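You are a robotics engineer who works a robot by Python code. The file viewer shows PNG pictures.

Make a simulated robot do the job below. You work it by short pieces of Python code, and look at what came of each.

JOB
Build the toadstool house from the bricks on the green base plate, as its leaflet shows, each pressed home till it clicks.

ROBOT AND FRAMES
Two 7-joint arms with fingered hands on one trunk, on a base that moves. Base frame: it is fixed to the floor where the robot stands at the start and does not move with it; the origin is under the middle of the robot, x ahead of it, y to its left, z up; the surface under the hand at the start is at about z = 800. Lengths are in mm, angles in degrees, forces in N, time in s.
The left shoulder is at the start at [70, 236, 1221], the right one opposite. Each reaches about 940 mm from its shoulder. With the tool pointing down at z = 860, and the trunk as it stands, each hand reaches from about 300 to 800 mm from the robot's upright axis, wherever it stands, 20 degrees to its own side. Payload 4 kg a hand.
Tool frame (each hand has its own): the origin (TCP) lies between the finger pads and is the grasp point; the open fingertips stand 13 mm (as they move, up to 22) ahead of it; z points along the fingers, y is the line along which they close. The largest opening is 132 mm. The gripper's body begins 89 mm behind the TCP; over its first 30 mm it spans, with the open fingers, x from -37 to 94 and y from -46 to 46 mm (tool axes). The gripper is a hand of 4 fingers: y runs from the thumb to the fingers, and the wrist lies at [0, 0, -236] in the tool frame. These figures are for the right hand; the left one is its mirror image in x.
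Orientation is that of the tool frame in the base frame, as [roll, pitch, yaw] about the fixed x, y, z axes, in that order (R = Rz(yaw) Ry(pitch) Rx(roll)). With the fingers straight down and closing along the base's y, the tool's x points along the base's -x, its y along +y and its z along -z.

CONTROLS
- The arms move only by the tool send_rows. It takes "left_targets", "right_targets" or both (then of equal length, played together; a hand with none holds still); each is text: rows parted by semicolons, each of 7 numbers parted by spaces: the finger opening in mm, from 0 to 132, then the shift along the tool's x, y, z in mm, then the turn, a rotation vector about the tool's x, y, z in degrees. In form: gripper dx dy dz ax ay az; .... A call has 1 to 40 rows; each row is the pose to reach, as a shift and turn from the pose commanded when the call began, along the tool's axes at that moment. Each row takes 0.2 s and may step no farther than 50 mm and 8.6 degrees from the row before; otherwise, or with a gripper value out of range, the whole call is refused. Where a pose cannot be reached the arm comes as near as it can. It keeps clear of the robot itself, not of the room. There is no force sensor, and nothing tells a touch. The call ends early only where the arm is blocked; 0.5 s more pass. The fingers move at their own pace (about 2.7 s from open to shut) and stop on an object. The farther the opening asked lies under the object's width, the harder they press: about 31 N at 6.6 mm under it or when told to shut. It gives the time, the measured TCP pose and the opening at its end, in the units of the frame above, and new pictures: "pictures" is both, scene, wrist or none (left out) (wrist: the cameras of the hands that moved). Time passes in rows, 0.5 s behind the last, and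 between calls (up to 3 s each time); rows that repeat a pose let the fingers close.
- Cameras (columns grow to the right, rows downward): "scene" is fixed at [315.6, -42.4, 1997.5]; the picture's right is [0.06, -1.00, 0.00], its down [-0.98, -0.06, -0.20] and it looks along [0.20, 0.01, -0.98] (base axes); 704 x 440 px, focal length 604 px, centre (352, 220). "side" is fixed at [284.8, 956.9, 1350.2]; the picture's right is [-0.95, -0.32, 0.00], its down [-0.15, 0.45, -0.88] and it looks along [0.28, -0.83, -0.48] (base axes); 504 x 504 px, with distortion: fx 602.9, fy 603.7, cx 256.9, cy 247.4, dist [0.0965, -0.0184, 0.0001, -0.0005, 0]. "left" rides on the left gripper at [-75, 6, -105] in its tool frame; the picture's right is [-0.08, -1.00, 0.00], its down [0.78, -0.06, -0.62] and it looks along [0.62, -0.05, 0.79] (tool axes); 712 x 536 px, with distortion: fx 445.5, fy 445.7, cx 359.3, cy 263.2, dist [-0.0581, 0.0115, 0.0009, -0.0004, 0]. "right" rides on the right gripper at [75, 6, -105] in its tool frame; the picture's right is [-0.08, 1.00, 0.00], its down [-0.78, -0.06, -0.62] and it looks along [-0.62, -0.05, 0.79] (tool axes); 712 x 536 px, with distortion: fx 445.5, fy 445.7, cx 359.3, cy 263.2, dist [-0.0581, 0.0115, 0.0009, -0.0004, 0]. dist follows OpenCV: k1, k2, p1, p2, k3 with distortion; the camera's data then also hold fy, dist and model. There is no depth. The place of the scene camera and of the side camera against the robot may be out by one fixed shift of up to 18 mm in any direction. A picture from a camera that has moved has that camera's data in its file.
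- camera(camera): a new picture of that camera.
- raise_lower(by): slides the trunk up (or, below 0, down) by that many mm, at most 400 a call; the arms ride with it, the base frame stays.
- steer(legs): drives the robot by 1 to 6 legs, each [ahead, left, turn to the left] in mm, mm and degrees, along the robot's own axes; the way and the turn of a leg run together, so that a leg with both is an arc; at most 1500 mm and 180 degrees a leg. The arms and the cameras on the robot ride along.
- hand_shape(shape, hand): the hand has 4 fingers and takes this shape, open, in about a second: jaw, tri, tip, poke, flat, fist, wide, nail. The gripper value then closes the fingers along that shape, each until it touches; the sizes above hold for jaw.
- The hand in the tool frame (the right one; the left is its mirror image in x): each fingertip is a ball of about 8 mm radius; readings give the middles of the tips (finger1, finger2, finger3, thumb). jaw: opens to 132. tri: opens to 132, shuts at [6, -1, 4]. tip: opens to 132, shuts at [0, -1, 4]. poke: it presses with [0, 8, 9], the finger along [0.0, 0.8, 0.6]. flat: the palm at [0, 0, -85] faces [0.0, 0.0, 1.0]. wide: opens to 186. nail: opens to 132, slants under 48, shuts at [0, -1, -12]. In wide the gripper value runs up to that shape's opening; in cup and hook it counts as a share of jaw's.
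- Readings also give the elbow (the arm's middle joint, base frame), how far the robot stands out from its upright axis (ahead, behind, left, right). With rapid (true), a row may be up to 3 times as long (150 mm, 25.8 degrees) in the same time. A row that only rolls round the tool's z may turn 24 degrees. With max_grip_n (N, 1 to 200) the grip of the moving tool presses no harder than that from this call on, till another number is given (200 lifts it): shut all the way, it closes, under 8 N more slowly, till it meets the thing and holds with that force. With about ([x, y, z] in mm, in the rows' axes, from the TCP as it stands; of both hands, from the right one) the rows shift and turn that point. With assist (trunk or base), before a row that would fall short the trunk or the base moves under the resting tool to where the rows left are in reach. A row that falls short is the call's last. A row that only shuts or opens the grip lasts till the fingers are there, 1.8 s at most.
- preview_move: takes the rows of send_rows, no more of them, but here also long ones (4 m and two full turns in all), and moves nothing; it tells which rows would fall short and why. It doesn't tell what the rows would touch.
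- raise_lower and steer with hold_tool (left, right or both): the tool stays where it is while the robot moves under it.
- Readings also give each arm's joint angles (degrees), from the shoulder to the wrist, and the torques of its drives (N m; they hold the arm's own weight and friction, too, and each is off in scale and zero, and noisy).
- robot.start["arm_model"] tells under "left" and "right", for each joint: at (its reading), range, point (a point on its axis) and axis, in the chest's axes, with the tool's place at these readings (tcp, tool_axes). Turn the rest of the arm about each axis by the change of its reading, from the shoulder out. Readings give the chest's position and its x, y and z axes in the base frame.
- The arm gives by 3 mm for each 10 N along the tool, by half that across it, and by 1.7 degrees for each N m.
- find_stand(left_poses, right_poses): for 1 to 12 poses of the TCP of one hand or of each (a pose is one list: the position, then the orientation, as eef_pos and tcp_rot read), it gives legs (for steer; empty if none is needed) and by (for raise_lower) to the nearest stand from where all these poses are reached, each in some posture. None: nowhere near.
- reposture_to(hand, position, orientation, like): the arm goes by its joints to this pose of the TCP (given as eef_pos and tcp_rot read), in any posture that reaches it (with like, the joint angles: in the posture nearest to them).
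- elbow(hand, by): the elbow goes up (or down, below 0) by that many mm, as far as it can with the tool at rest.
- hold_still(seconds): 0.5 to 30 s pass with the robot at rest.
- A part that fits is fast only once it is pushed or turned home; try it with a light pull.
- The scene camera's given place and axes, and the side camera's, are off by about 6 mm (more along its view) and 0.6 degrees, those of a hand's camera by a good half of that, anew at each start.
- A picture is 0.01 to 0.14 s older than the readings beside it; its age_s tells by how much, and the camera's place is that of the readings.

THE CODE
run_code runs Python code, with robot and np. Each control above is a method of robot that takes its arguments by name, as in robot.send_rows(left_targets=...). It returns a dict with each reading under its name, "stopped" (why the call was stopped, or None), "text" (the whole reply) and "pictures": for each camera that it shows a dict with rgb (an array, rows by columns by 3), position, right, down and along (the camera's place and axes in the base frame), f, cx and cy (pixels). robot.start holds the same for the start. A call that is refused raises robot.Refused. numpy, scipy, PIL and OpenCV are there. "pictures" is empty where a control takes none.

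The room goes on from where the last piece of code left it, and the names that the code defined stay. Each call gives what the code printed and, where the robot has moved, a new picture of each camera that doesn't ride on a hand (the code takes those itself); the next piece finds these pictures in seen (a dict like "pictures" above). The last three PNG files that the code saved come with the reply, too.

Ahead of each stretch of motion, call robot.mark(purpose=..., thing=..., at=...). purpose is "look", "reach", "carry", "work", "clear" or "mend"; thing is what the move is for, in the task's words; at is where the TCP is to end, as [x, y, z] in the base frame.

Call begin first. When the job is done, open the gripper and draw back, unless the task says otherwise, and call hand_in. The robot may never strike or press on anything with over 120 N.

Request:
begin()

```text
The code runs in /workdir/runs/start0.
clock: 0.0
left_eef_pos: [393.1, 116.9, 1032.7]
left_tcp_rot: [179.9, 0.0, -179.9]
left_grip_width: 131.7
left_shape: jaw
left_fingertips: [[-23.5, 73.9, 5.1], [-0.2, 73.7, 4.3], [23.3, 74.0, 4.8], [0.2, -76.3, 3.6]]
left_joint angles: [117.3, 33.7, -95.2, 128.9, -83.4, 23.8, -84.4]
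left_joint torques: [15.32, -1.11, 8.16, -4.1, 0.23, -0.22, -0.41]
left_elbow: [342.8, 402.9, 1357.9]
right_eef_pos: [512.2, -282.9, 1089.1]
right_tcp_rot: [-180.0, -0.1, -180.0]
right_grip_width: 132.0
right_shape: jaw
right_fingertips: [[23.3, 73.7, 5.0], [-0.6, 73.9, 5.7], [-22.9, 73.9, 5.2], [-0.6, -75.6, 3.7]]
right_joint angles: [-30.5, 146.4, 34.0, 106.3, -62.7, 40.1, 58.4]
right_joint torques: [16.92, 5.61, 5.59, -5.65, 0.16, 0.21, 0.0]
right_elbow: [243.7, -413.5, 1464.2]
trunk travel left (down, up): [-700.0, 240.0]
robot x, y, heading: [0.1, 1.7, 0.2]
stands out: [567.0, 288.0, 468.0, 497.0]
chest position: [4.6, -2.2, 1220.3]
chest axes: [[1.0, 0.0, -0.0033], [0.0, 1.0, 0.0003], [0.0033, -0.0003, 1.0]]
at 0 s; pictures: scene, side
```

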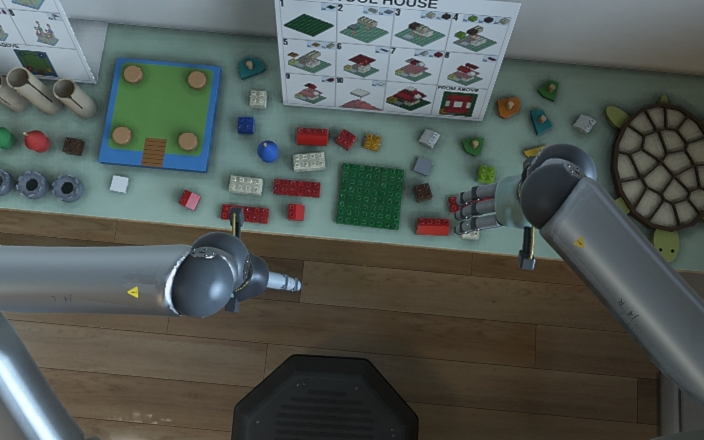

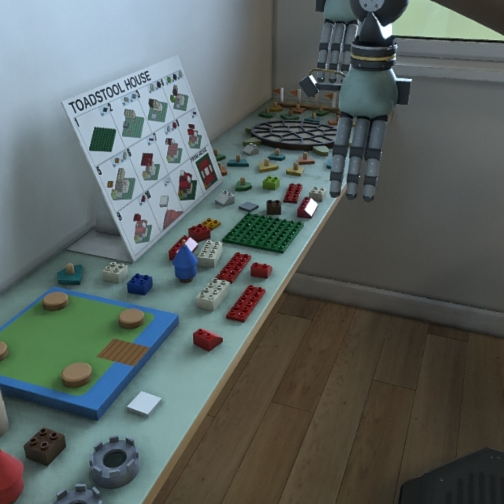

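```python
from PIL import Image
import cv2, os
print(robot.start.keys())
print(robot.start['arm_model'])
P={}
for c in ['scene','side','left','right']:
    r=robot.camera(camera=c)
    p=r['pictures'][c]; P[c]=p
    print(c,{k:v for k,v in p.items() if k!='rgb'})
    Image.fromarray(p['rgb']).save(f'{c}0.png')
Image.fromarray(P['scene']['rgb'][0:260,200:620]).resize((1680,1040),Image.LANCZOS).save('z.png')
print(os.getcwd())
```

```text
dict_keys(['stopped', 'text', 'clock', 'left_eef_pos', 'left_tcp_rot', 'left_grip_width', 'left_shape', 'left_fingertips', 'left_joint angles', 'left_joint torques', 'left_elbow', 'right_eef_pos', 'right_tcp_rot', 'right_grip_width', 'right_shape', 'right_fingertips', 'right_joint angles', 'right_joint torques', 'right_elbow', 'trunk travel left (down, up)', 'robot x, y, heading', 'stands out', 'chest position', 'chest axes', 'pictures', 'arm_model'])
{'left': {'at': [117.34, 33.71, -95.23, 128.92, -83.39, 23.81, -84.39], 'range': [[-66.0, 170.0], [-23.0, 147.0], [-147.0, 147.0], [2.0, 144.0], [-84.0, 84.0], [-115.0, 115.0], [-172.0, 172.0]], 'point': [[66.0, 162.7, 0.4], [66.0, 235.9, 0.4], [142.9, 293.8, 40.5], [338.9, 402.8, 139.4], [353.6, 121.7, 122.7], [385.6, 118.6, 51.1], [385.9, 118.6, -3.9]], 'axis': [[0.0, -1.0, 0.0003], [-0.4622, 0.0003, 0.8868], [-0.7376, -0.5552, -0.3843], [0.4154, 0.0755, -0.9065], [-0.9083, 0.0885, -0.4088], [0.0968, 0.9953, 0.0003], [-0.0057, 0.0002, 1.0]], 'slides': [False, False, False, False, False, False, False], 'tcp': [386.9, 118.6, -185.3], 'tool_axes': [[-1.0, -0.0009, -0.0057], [-0.0009, 1.0, -0.0002], [0.0057, -0.0002, -1.0]]}, 'right': {'at': [-30.47, 146.38, 33.95, 106.28, -62.71, 40.11, 58.37], 'range': [[-66.0, 170.0], [-23.0, 147.0], [-147.0, 147.0], [2.0, 144.0], [-84.0, 84.0], [-115.0, 115.0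], [-172.0, 172.0]], 'point': [[66.0, -161.8, 0.6], [66.0, -235.1, 0.6], [109.8, -292.8, 75.5], [239.2, -412.7, 245.7], [461.2, -256.8, 168.8], [504.5, -283.3, 109.1], [504.8, -283.4, 54.1]], 'axis': [[0.0, -1.0, 0.0003], [-0.8636, 0.0002, 0.5042], [0.4199, -0.5534, 0.7193], [-0.2508, 0.691, 0.678], [0.6475, -0.4009, 0.6481], [0.5245, 0.8514, 0.0026], [0.0056, -0.0005, -1.0]], 'slides': [False, False, False, False, False, False, False], 'tcp': [505.9, -283.4, -127.3], 'tool_axes': [[-1.0, 0.0002, -0.0056], [0.0002, 1.0, -0.0005], [0.0056, -0.0005, -1.0]]}}
scene {'position': array([ 315.6,  -42.4, 1997.5]), 'right': array([ 0.0622, -0.9981,  0.    ]), 'down': array([-0.9784, -0.061 , -0.1976]), 'along': array([ 0.1972,  0.0123, -0.9803]), 'f': 604.4, 'cx': 352.0, 'cy': 220.0, 'age_s': 0.096}
side {'position': array([ 284.8,  956.9, 1350.2]), 'right': array([-0.947 , -0.3211,  0.    ]), 'down': array([-0.1529,  0.451 , -0.8793]), 'along': array([ 0.2824, -0.8328, -0.4762]), 'f': 602.9, 'cx': 256.9, 'cy': 247.4, 'fy': 603.7, 'dist': array([ 0.0965, -0.0184,  0.0001, -0.0005,  0.    ]), 'model': 'radial', 'age_s': 0.097}
left {'position': array([ 468.4,  123.5, 1137.3]), 'right': array([ 0.0804, -0.9967,  0.0014]), 'down': array([-0.7843, -0.0624,  0.6173]), 'along': array([-0.6152, -0.0507, -0.7867]), 'f': 445.5, 'cx': 359.3, 'cy': 263.2, 'fy': 445.7, 'dist': array([-0.0581,  0.0115,  0.0009, -0.0004,  0.    ]), 'model': 'radial', 'age_s': 0.088}
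right {'position': array([ 438. , -278.9, 1194.9]), 'right': array([ 7.840e-02,  9.969e-01, -4.000e-04]), 'down': array([ 0.7848, -0.0615,  0.6167]), 'along': array([ 0.6148, -0.0486, -0.7872]), 'f': 445.5, 'cx': 359.3, 'cy': 263.2, 'fy': 445.7, 'dist': array([-0.0581,  0.0115,  0.0009, -0.0004,  0.    ]), 'model': 'radial', 'age_s': 0.071}
/workdir/runs/start0
at 0 s; pictures: left0.png, right0.png, z.png
```

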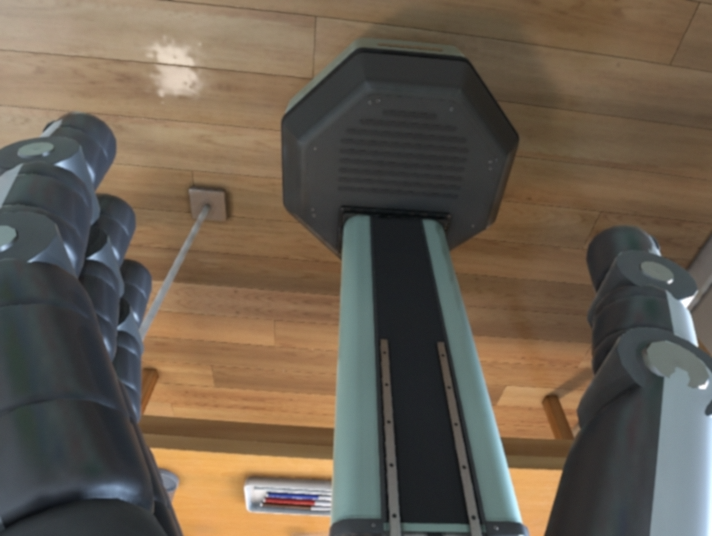

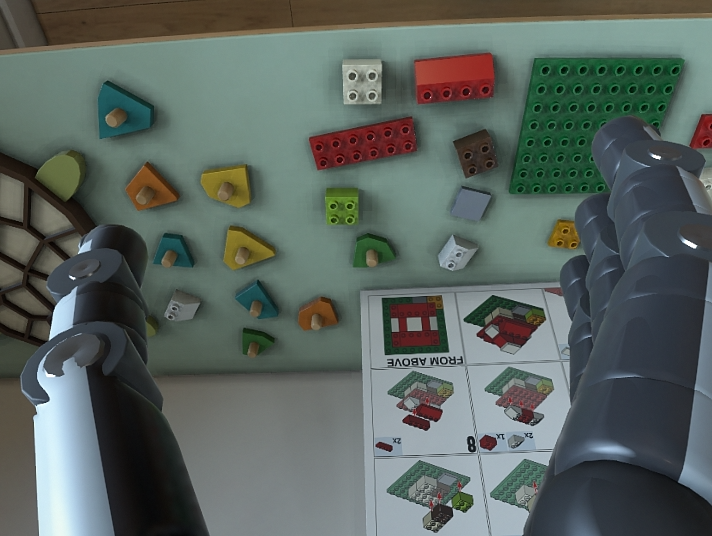

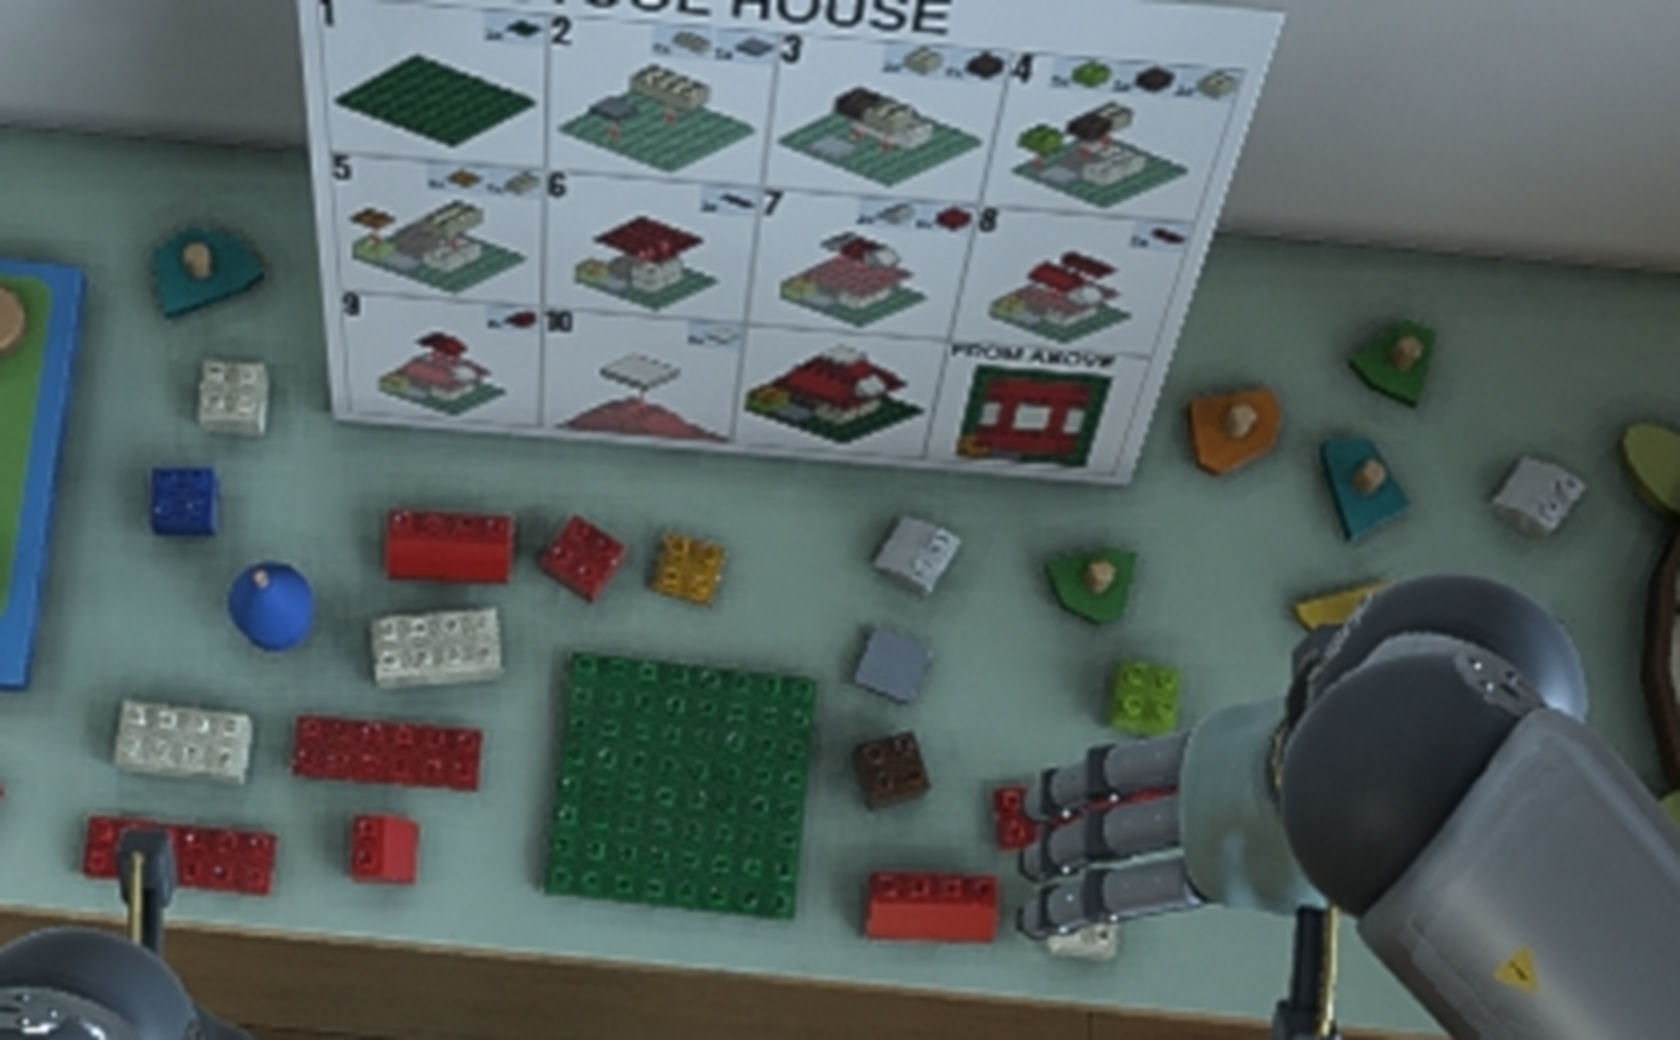

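```python
def crop(img,x0,y0,x1,y1,s,name,rot=False):
    im=Image.fromarray(img[y0:y1,x0:x1]).resize((int((x1-x0)*s),int((y1-y0)*s)),Image.LANCZOS)
    if rot: im=im.rotate(180)
    im.save(name)
crop(P['right']['rgb'],350,270,600,536,4.5,'a.png',True)
crop(P['side']['rgb'],50,40,250,270,5.5,'b.png')
crop(P['scene']['rgb'],270,0,530,130,6.5,'c.png')
```

```text
at 0 s; pictures: a.png, b.png, c.png
```

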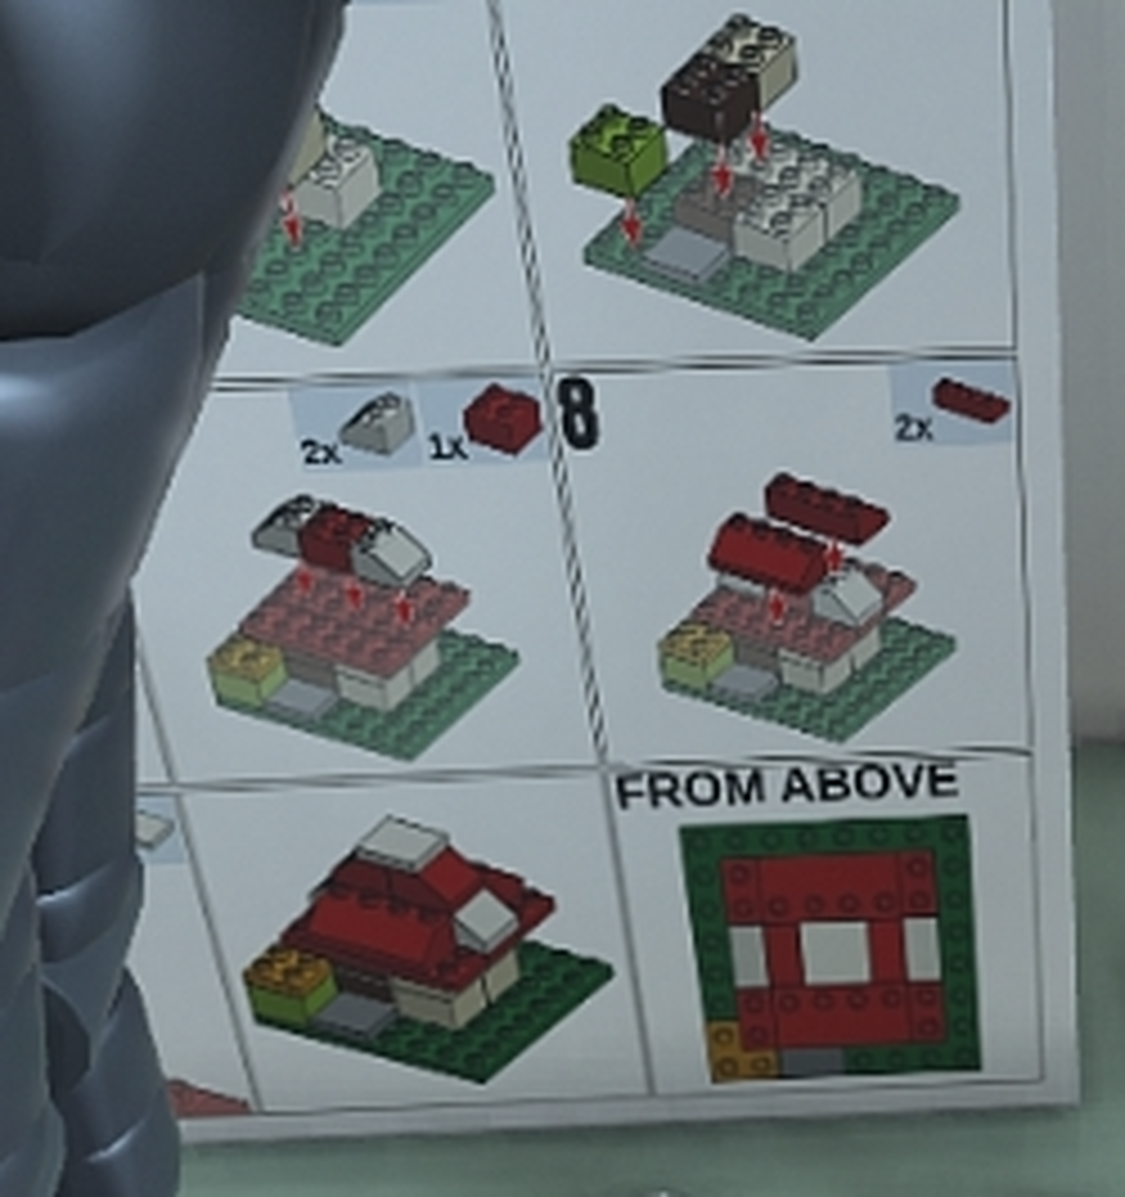

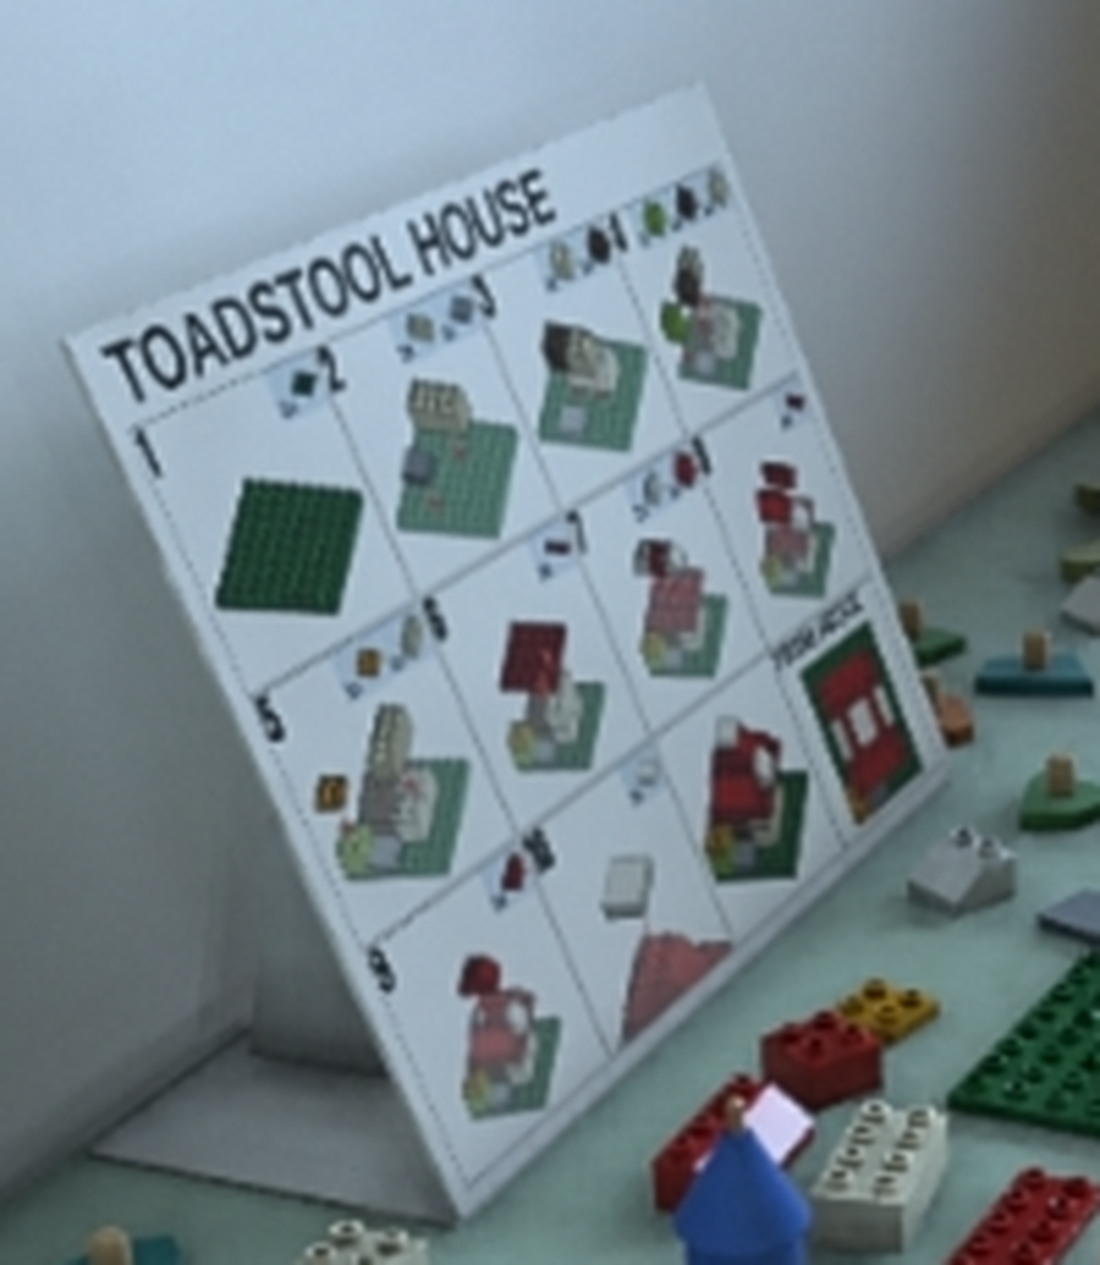

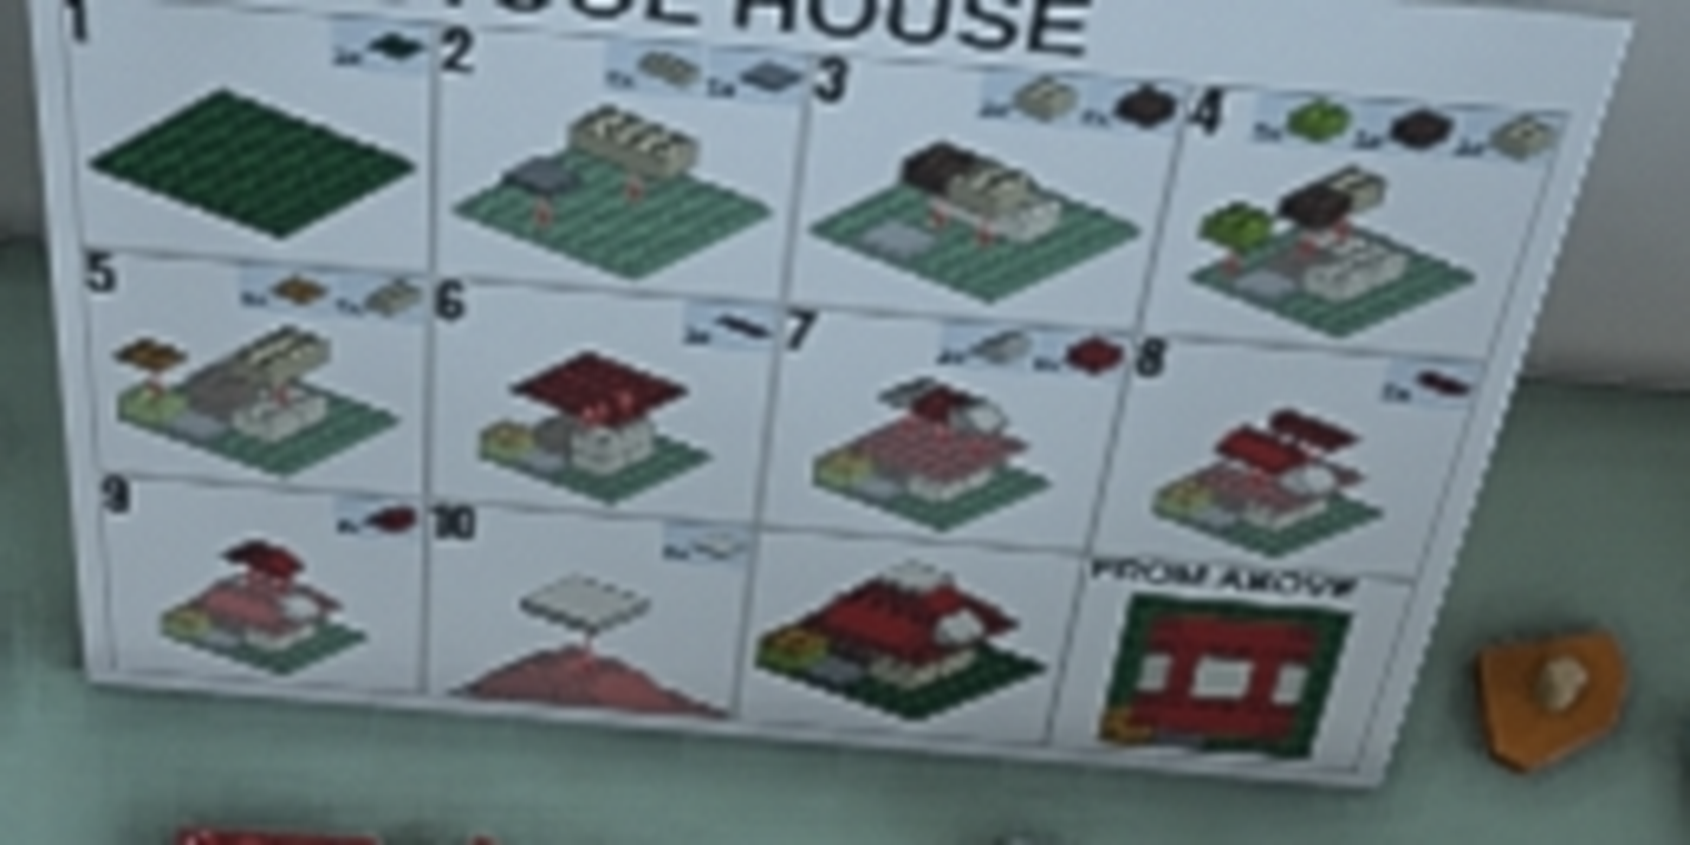

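```python
crop(P['right']['rgb'],480,30,712,280,5,'a.png')
crop(P['right']['rgb'],290,30,520,290,5,'b.png')
crop(P['side']['rgb'],90,160,340,430,5,'c.png')
```

```text
at 0 s; pictures: a.png, b.png, c.png
```

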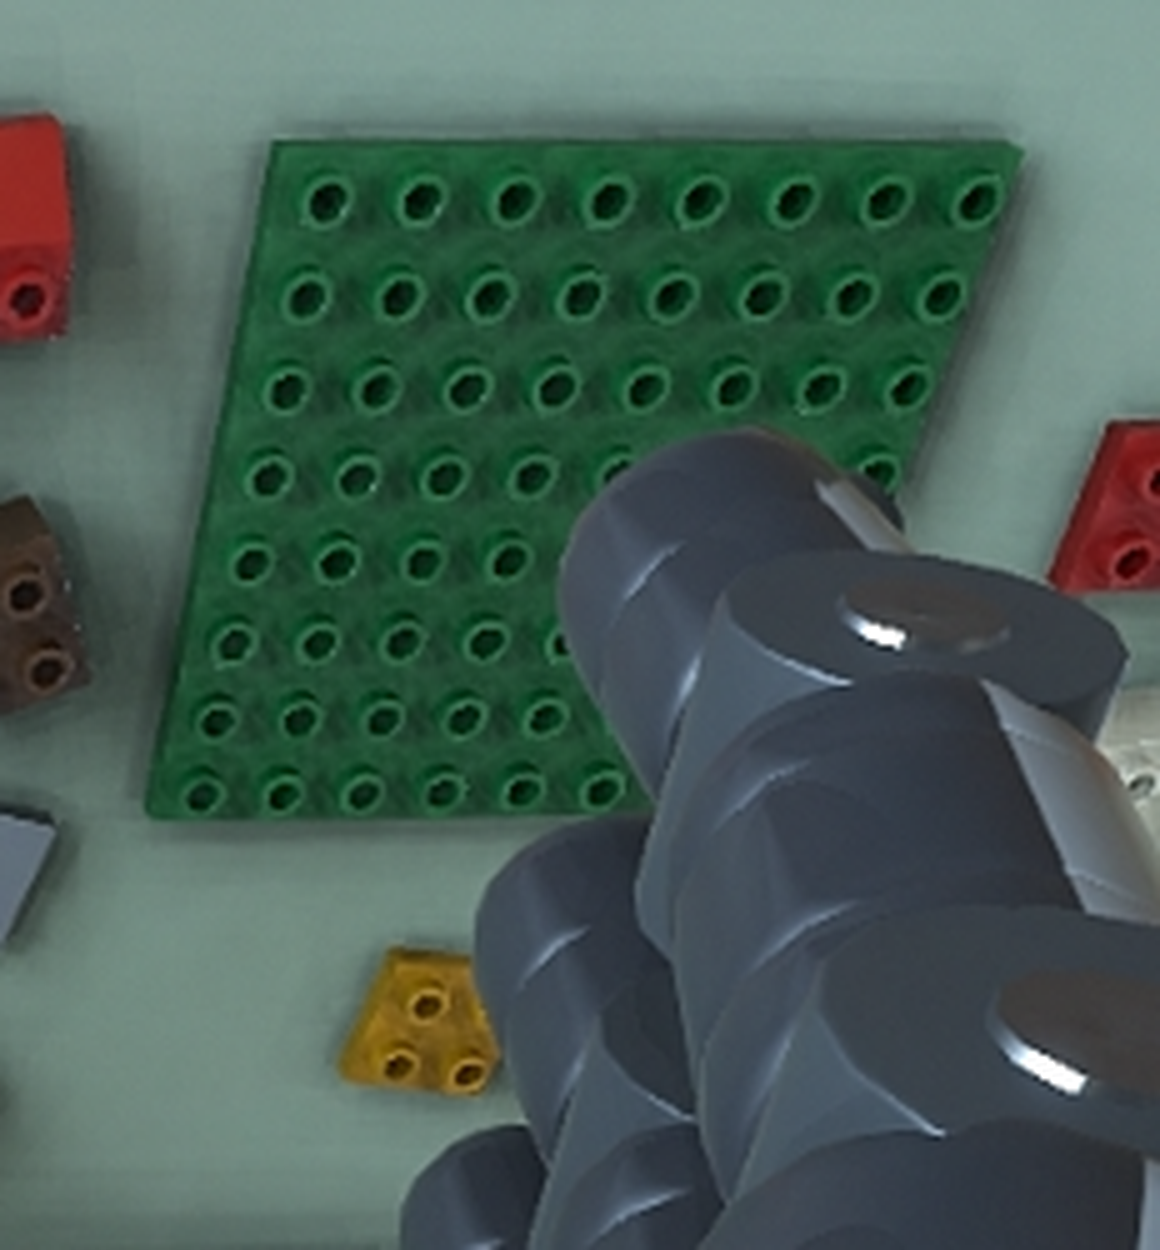

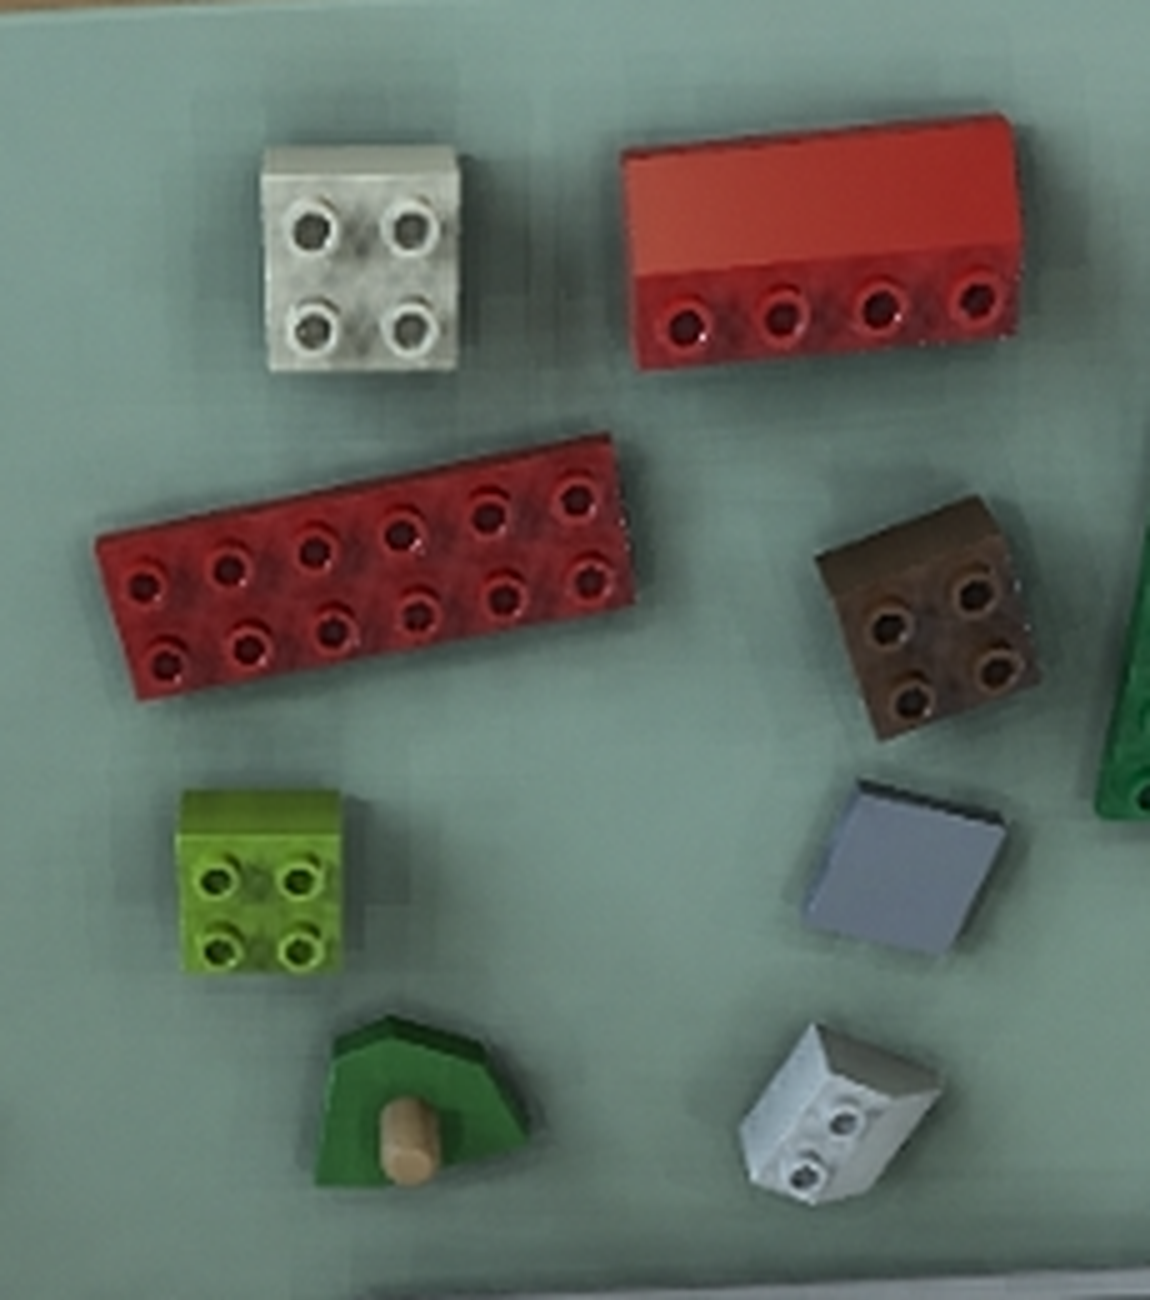

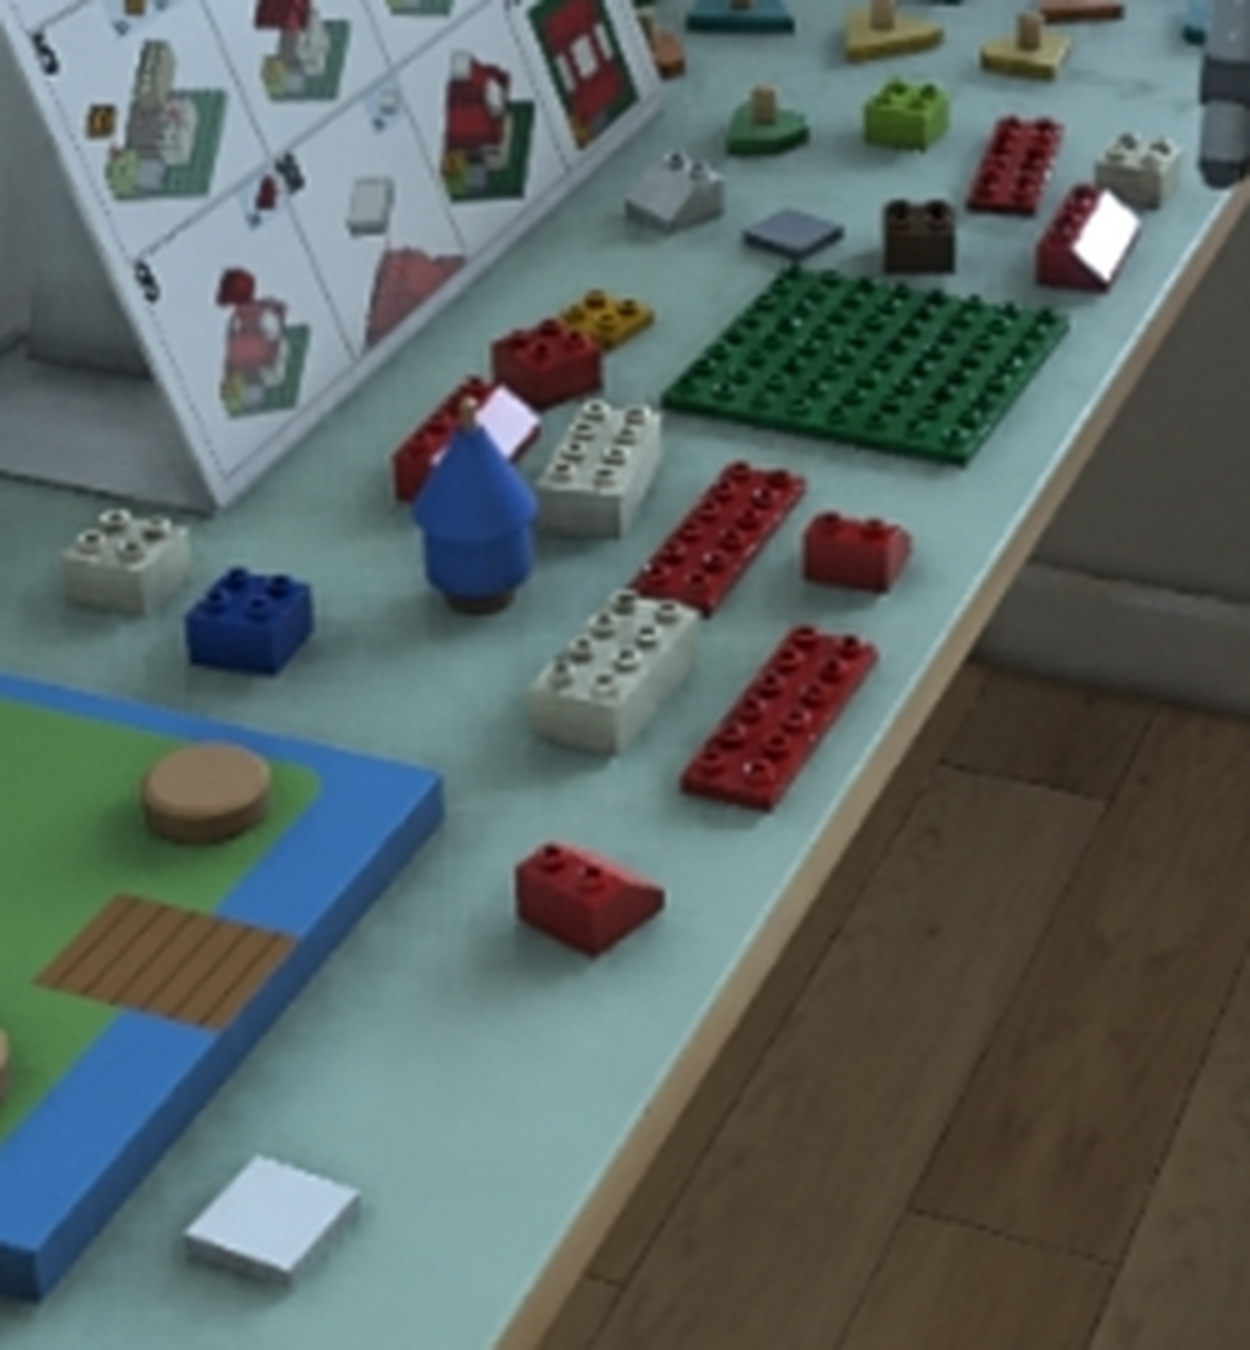

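```python
from scipy.spatial.transform import Rotation as Rot
from scipy.optimize import least_squares
np.set_printoptions(precision=2,suppress=True,linewidth=160)
class Cam:
    def __init__(s,p,pos=None,Rc=None):
        s.rgb=p['rgb']; s.pos=np.array(p['position'],float) if pos is None else pos
        if Rc is None:
            M=np.array([p['right'],p['down'],p['along']],float).T
            U,_,Vt=np.linalg.svd(M); Rc=U@Vt
        s.R=Rc
        s.K=np.array([[p['f'],0,p['cx']],[0,p.get('fy',p['f']),p['cy']],[0,0,1.]])
        s.d=np.array(p.get('dist',np.zeros(5)),float); s.p=p
    def proj(s,X):
        X=np.atleast_2d(np.array(X,float)); c=(X-s.pos)@s.R
        x=c[:,0]/c[:,2]; y=c[:,1]/c[:,2]; r2=x*x+y*y; k1,k2,p1,p2,k3=s.d
        f=1+k1*r2+k2*r2*r2+k3*r2**3
        xd=x*f+2*p1*x*y+p2*(r2+2*x*x); yd=y*f+p1*(r2+2*y*y)+2*p2*x*y
        return np.c_[s.K[0,0]*xd+s.K[0,2],s.K[1,1]*yd+s.K[1,2]]
    def ray(s,uv):
        uv=np.atleast_2d(np.array(uv,float))
        n=cv2.undistortPoints(uv.reshape(-1,1,2),s.K,s.d).reshape(-1,2)
        return np.c_[n,np.ones(len(n))]@s.R.T
    def back(s,uv,z):
        d=s.ray(uv); t=(z-s.pos[2])/d[:,2]; return s.pos+d*t[:,None]
C0={k:Cam(P[k]) for k in P}
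def tri(cams,uvs):
    A=np.zeros((3,3));b=np.zeros(3)
    for c,uv in zip(cams,uvs):
        d=c.ray(uv)[0]; d/=np.linalg.norm(d); M=np.eye(3)-np.outer(d,d); A+=M; b+=M@c.pos
    return np.linalg.solve(A,b)
st=np.array([[329,203],[979,202],[203,796],[601,791]])/5+[480,30]-0.5
for z in (800,810,820): 
    B=C0['right'].back(st,z); print(z,B, np.linalg.norm(B[0]-B[1])/7,np.linalg.norm(B[0]-B[2])/7,np.linalg.norm(B[3]-B[2])/5)
# plate corners
sc=np.array([[573,653],[816,678],[794,918],[545,891]])/4+[200,0]-.5
sd=np.array([[665,398],[790,268],[1070,318],[967,452]])/5+[90,160]-.5
for a,b in zip(sc,sd): print(tri([C0['scene'],C0['side']],[a,b]), C0['scene'].back(a,806), C0['side'].back(b,806))
rc=np.array([[148,812],[274,150],[1022,152]])/5+[480,30]-.5
print(C0['right'].back(rc,806))
for a,b in zip(sd[1:],rc): print(tri([C0['side'],C0['right']],[a,b]))
for a,b in zip(sc[1:],rc): print(tri([C0['scene'],C0['right']],[a,b]))
items={'w24a':(309,162),'w24b':(246,185),'gtile':(423,166),'w22a':(470,232),'w22b':(258,99),'br_a':(422,192),'br_b':(73,146),'lime':(486,174),'yel':(372,142),'p1':(297,188),'p2':(245,213),'ws1':(429,138),'ws2':(585,124),'r22':(345,139),'rs4a':(312,136),'rs4b':(433,227),'rs2a':(296,212),'rs2b':(190,200),'wtile':(119,184),'tower':(268,151),'leafL':(283,104),'leafR':(482,121)}
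for k,v in items.items(): print(k,C0['scene'].back(v,812)[0])
```

```text
800 [[ 549.88 -128.43  800.  ]
 [ 555.84  -14.09  800.  ]
 [ 664.25 -134.87  800.  ]
 [ 668.64  -53.46  800.  ]] 16.35635325537532 16.36469981595233 16.305142843172682
810 [[ 547.05 -132.24  810.  ]
 [ 552.85  -20.8   810.  ]
 [ 658.53 -138.51  810.  ]
 [ 662.8   -59.17  810.  ]] 15.942163504669447 15.950298706406802 15.892249886900903
820 [[ 544.22 -136.05  820.  ]
 [ 549.87  -27.5   820.  ]
 [ 652.8  -142.16  820.  ]
 [ 656.96  -64.88  820.  ]] 15.527973753963563 15.535897596861306 15.479356930629114
[676.29  -0.4  808.26] [[673.62  -1.08 806.  ]] [[681.7   -5.34 806.  ]]
[ 669.87 -125.26  809.23] [[ 668.08 -125.99  806.  ]] [[ 675.24 -132.59  806.  ]]
[ 545.99 -120.03  807.71] [[ 542.66 -120.65  806.  ]] [[ 550.67 -124.15  806.  ]]
[552.06   5.41 809.31] [[548.66   4.85 806.  ]] [[558.02  -1.13 806.  ]]
[[ 663.67 -147.59  806.  ]
 [ 539.02 -141.33  806.  ]
 [ 546.12  -13.36  806.  ]]
[ 674.54 -143.65  797.87]
[ 547.67 -137.24  797.92]
[553.97  -7.77 800.56]
[ 684.27 -131.36  763.63]
[ 551.96 -123.88  756.64]
[554.1    5.98 777.66]
w24a [669.12  67.54 812.  ]
w24b [612.88 191.15 812.  ]
gtile [ 675.11 -164.94  812.  ]
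w22a [ 544.37 -263.76  812.  ]
w22b [798.76 184.09 812.  ]
br_a [ 620.46 -165.05  812.  ]
br_b [673.05 553.37 812.  ]
lime [ 666.2  -293.37  812.  ]
yel [719.79 -58.37 812.  ]
p1 [613.06  87.6  812.  ]
p2 [555.03 187.54 812.  ]
ws1 [ 735.69 -174.92  812.  ]
ws2 [ 786.09 -495.63  812.  ]
r22 [722.79  -2.59 812.  ]
rs4a [725.02  65.63 812.  ]
rs4b [ 549.92 -189.8   812.  ]
rs2a [563.44  85.62 812.  ]
rs2b [574.81 300.72 812.  ]
wtile [598.96 448.06 812.  ]
tower [687.26 153.14 812.  ]
leafL [790.98 131.13 812.  ]
leafR [ 779.39 -283.01  812.  ]
at 0 s; pictures: none, as the robot has not moved
```

```python
from scipy.spatial.transform import Slerp
from scipy.interpolate import CubicSpline, PchipInterpolator
import pickle
def RM(e): return Rot.from_euler('xyz',e,degrees=True).as_matrix()
def Rz(a): return Rot.from_euler('z',a,degrees=True).as_matrix()
RD=np.diag([-1.,1,-1])
def down(yaw): return Rz(yaw)@RD
S=dict(robot.start)
CMD={h:[np.array(S[h+'_eef_pos'],float),RM(S[h+'_tcp_rot']),132.] for h in('left','right')}
LOG=[]
def meas(h,r=None):
    r=S if r is None else r
    return np.array(r[h+'_eef_pos'],float),RM(r[h+'_tcp_rot'])
def upd(r):
    for k,v in r.items():
        if k!='pictures': S[k]=v
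def show(h):
    p,R=meas(h); e=Rot.from_matrix(R@CMD[h][1].T).as_rotvec(degrees=True)
    print(h,'t',S['clock'],'pos',p,'err',p-CMD[h][0],'rot err',e,'grip',S[h+'_grip_width'],'stopped',S.get('stopped'))
def rows_txt(h,poses):
    p0,R0,_=CMD[h]; out=[]
    for p,R,g in poses:
        d=R0.T@(p-p0); a=Rot.from_matrix(R0.T@R).as_rotvec(degrees=True)
        out.append(' '.join('%.3f'%v for v in [g,*d,*a]))
    return '; '.join(out)
def plan(h,wps,v=42,w=7.8,blend=25,n=None,start=None):
    """wps: list of (p,R,g); rounded corners, eased ends"""
    W=[tuple(CMD[h]) if start is None else start]+[(np.array(p,float),R,g) for p,R,g in wps]
    ps=[];qs=[];gs=[]
    R0=W[0][1]; acc=np.zeros(3)
    for a,b in zip(W[:-1],W[1:]):
        rv=Rot.from_matrix(b[1]@a[1].T).as_rotvec(degrees=True)
        c=max(np.linalg.norm(b[0]-a[0])/v,np.linalg.norm(rv)/w,1e-3); m=max(2,int(c*40))
        for t in np.arange(m)/m:
            ps.append(a[0]+(b[0]-a[0])*t); qs.append((Rot.from_rotvec(rv*t,degrees=True)*Rot.from_matrix(a[1])).as_quat()); gs.append(a[2]+(b[2]-a[2])*t)
    ps.append(W[-1][0]); qs.append(Rot.from_matrix(W[-1][1]).as_quat()); gs.append(W[-1][2])
    ps=np.array(ps);qs=np.array(qs);gs=np.array(gs)
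    for i in range(1,len(qs)):
        if qs[i]@qs[i-1]<0: qs[i]*=-1
    k=int(blend/v*40); N=len(ps); ps2=ps.copy(); qs2=qs.copy()
    for i in range(N):
        j=min(k,i,N-1-i); ps2[i]=ps[i-j:i+j+1].mean(0); qs2[i]=qs[i-j:i+j+1].mean(0)
    L=(N-1)/40
    n0=max(1,int(np.ceil(L+(1.5 if L>1 else 0.3)))); n=n0 if n is None else max(n,n0)
    wt=np.ones(n)
    if n>=3: wt[0]=.55; wt[-1]=.35
    if n>=5: wt[-2]=.75
    s=np.cumsum(wt)/wt.sum()*(N-1)
    out=[]
    for x in s:
        i=min(int(x),N-2); f=x-i
        q=qs2[i]*(1-f)+qs2[i+1]*f
        out.append((ps2[i]*(1-f)+ps2[i+1]*f,Rot.from_quat(q).as_matrix(),float(gs[i]*(1-f)+gs[i+1]*f)))
    return out
def send(poses,**kw):
    """poses: dict hand->list"""
    n=max(len(v) for v in poses.values())
    poses={h:v+[v[-1]]*(n-len(v)) for h,v in poses.items()}
    r=robot.send_rows(**{h+'_targets':rows_txt(h,v) for h,v in poses.items()},**kw)
    upd(r)
    for h,v in poses.items():
        CMD[h]=[v[-1][0].copy(),v[-1][1].copy(),v[-1][2]]; show(h)
    if r['stopped']: print('STOPPED',r['text'])
    return r
def prev(h,poses):
    r=robot.preview_move(**{h+'_targets':rows_txt(h,poses)}); print(r['text'][:600]); return r
SH=[]
def shot(h,name=None,n=1):
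    r=robot.camera(camera=h); upd(r); p=r['pictures'][h]
    if n>1:
        p=dict(p); p['rgb']=np.mean([p['rgb']]+[robot.camera(camera=h)['pictures'][h]['rgb'] for _ in range(n-1)],0).round().astype(np.uint8)
    d=dict(h=h,p=p,id=len(SH))
    if h in CMD: d.update(T=meas(h),cmd=(CMD[h][0].copy(),CMD[h][1].copy()),tips=np.array(S[h+'_fingertips']),g=S[h+'_grip_width'])
    SH.append(d)
    if name: Image.fromarray(p['rgb']).save(name)
    return d
robot.mark(purpose='reach',thing='white 2x4 brick',at=[669,48,815])
r=robot.hand_shape(shape='tip',hand='right'); upd(r); print(r['text'])
pl=plan('right',[((555,-105,1075),down(0),100)])
prev('right',pl)
r=send({'right':pl}); print(r['text'])
d=shot('right','a.png')
```

```text
clock: 0.9
left_eef_pos: [393.3, 116.9, 1032.4]
left_tcp_rot: [179.9, -0.1, -180.0]
left_grip_width: 131.7
left_shape: jaw
left_fingertips: [[-23.5, 73.9, 5.1], [-0.2, 73.7, 4.3], [23.3, 74.0, 4.8], [0.2, -76.3, 3.6]]
left_joint angles: [117.3, 33.7, -95.3, 128.8, -83.4, 23.8, -84.5]
left_joint torques: [15.43, -1.05, 8.9, -3.61, 0.23, -0.16, -0.36]
left_elbow: [343.6, 402.7, 1356.3]
right_eef_pos: [512.4, -283.3, 1089.3]
right_tcp_rot: [-180.0, -0.1, -180.0]
right_grip_width: 132.1
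right_shape: tip
right_fingertips: [[22.8, 98.6, -8.8], [-0.6, 73.9, 5.7], [-22.7, 99.4, -9.1], [-0.7, -75.8, 3.5]]
right_joint angles: [-30.5, 146.4, 33.9, 106.1, -62.7, 40.2, 58.2]
right_joint torques: [15.98, 5.75, 6.18, -5.48, 0.11, 0.19, 0.03]
right_elbow: [243.7, -413.5, 1464.2]
trunk travel left (down, up): [-700.0, 240.0]
robot x, y, heading: [0.1, 1.7, 0.2]
stands out: [568.0, 288.0, 468.0, 497.0]
chest position: [4.6, -2.2, 1220.3]
chest axes: [[1.0, 0.0, -0.0033], [0.0, 1.0, 0.0004], [0.0033, -0.0004, 1.0]]
right hand would fall short: row 3, 4, 5, 6 (row 3: joint 2, 5 at its end (1 is at the shoulder); short by 12.0 mm and 1.0 degrees; another posture of the arm reaches the last pose; with assist the robot looks for a place from which the rows are in reach)
right fingertips at the last pose, as now bent (base frame): [[532.0, -7.0, 1085.0], [555.0, -32.0, 1071.0], [578.0, -7.0, 1085.0], [555.0, -182.0, 1072.0]]
right t 2.0 pos [ 532.8 -202.1 1083.6] err [-22.2 -97.1   8.6] rot err [ 0.3 -0.1 -0.1] grip 116.0 stopped None
clock: 2.0
left_eef_pos: [392.7, 117.2, 1032.7]
left_tcp_rot: [179.9, -0.1, -180.0]
left_grip_width: 131.7
left_shape: jaw
left_fingertips: [[-23.5, 73.9, 5.1], [-0.2, 73.7, 4.3], [23.3, 74.0, 4.8], [0.2, -76.3, 3.6]]
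left_joint angles: [117.4, 33.7, -95.2, 129.0, -83.4, 23.9, -84.3]
left_joint torques: [15.62, -0.1, 8.67, -3.3, 0.26, -0.14, -0.32]
left_elbow: [343.8, 402.6, 1359.6]
right_eef_pos: [532.8, -202.1, 1083.6]
right_tcp_rot: [179.7, 0.1, 179.9]
right_grip_width: 116.0
right_shape: tip
right_fingertips: [[22.7, 98.5, -8.2], [-0.5, 61.4, 6.7], [-22.9, 98.0, -8.1], [0.2, -66.3, 5.4]]
right_joint angles: [-51.8, 146.4, 65.6, 99.0, -83.4, 30.3, 60.5]
right_joint torques: [18.71, 2.82, 7.59, -4.03, 0.17, 0.14, 0.05]
right_elbow: [318.7, -400.4, 1401.9]
right hand out of reach, approached as far as the arm can: row 3 (row 3: joint 2, 5 at its end (1 is at the shoulder); short by 16.0 mm and 0.0 degrees)
right joints allow a turn about the tool's z of: [110.0, -230.0]
trunk travel left (down, up): [-700.0, 240.0]
robot x, y, heading: [0.1, 1.7, 0.2]
stands out: [585.0, 288.0, 469.0, 484.0]
chest position: [4.6, -1.9, 1220.0]
chest axes: [[1.0, -0.0003, -0.0032], [0.0003, 1.0, 0.0001], [0.0032, -0.0001, 1.0]]
at 2 s; pictures: scene, side, a.png
```

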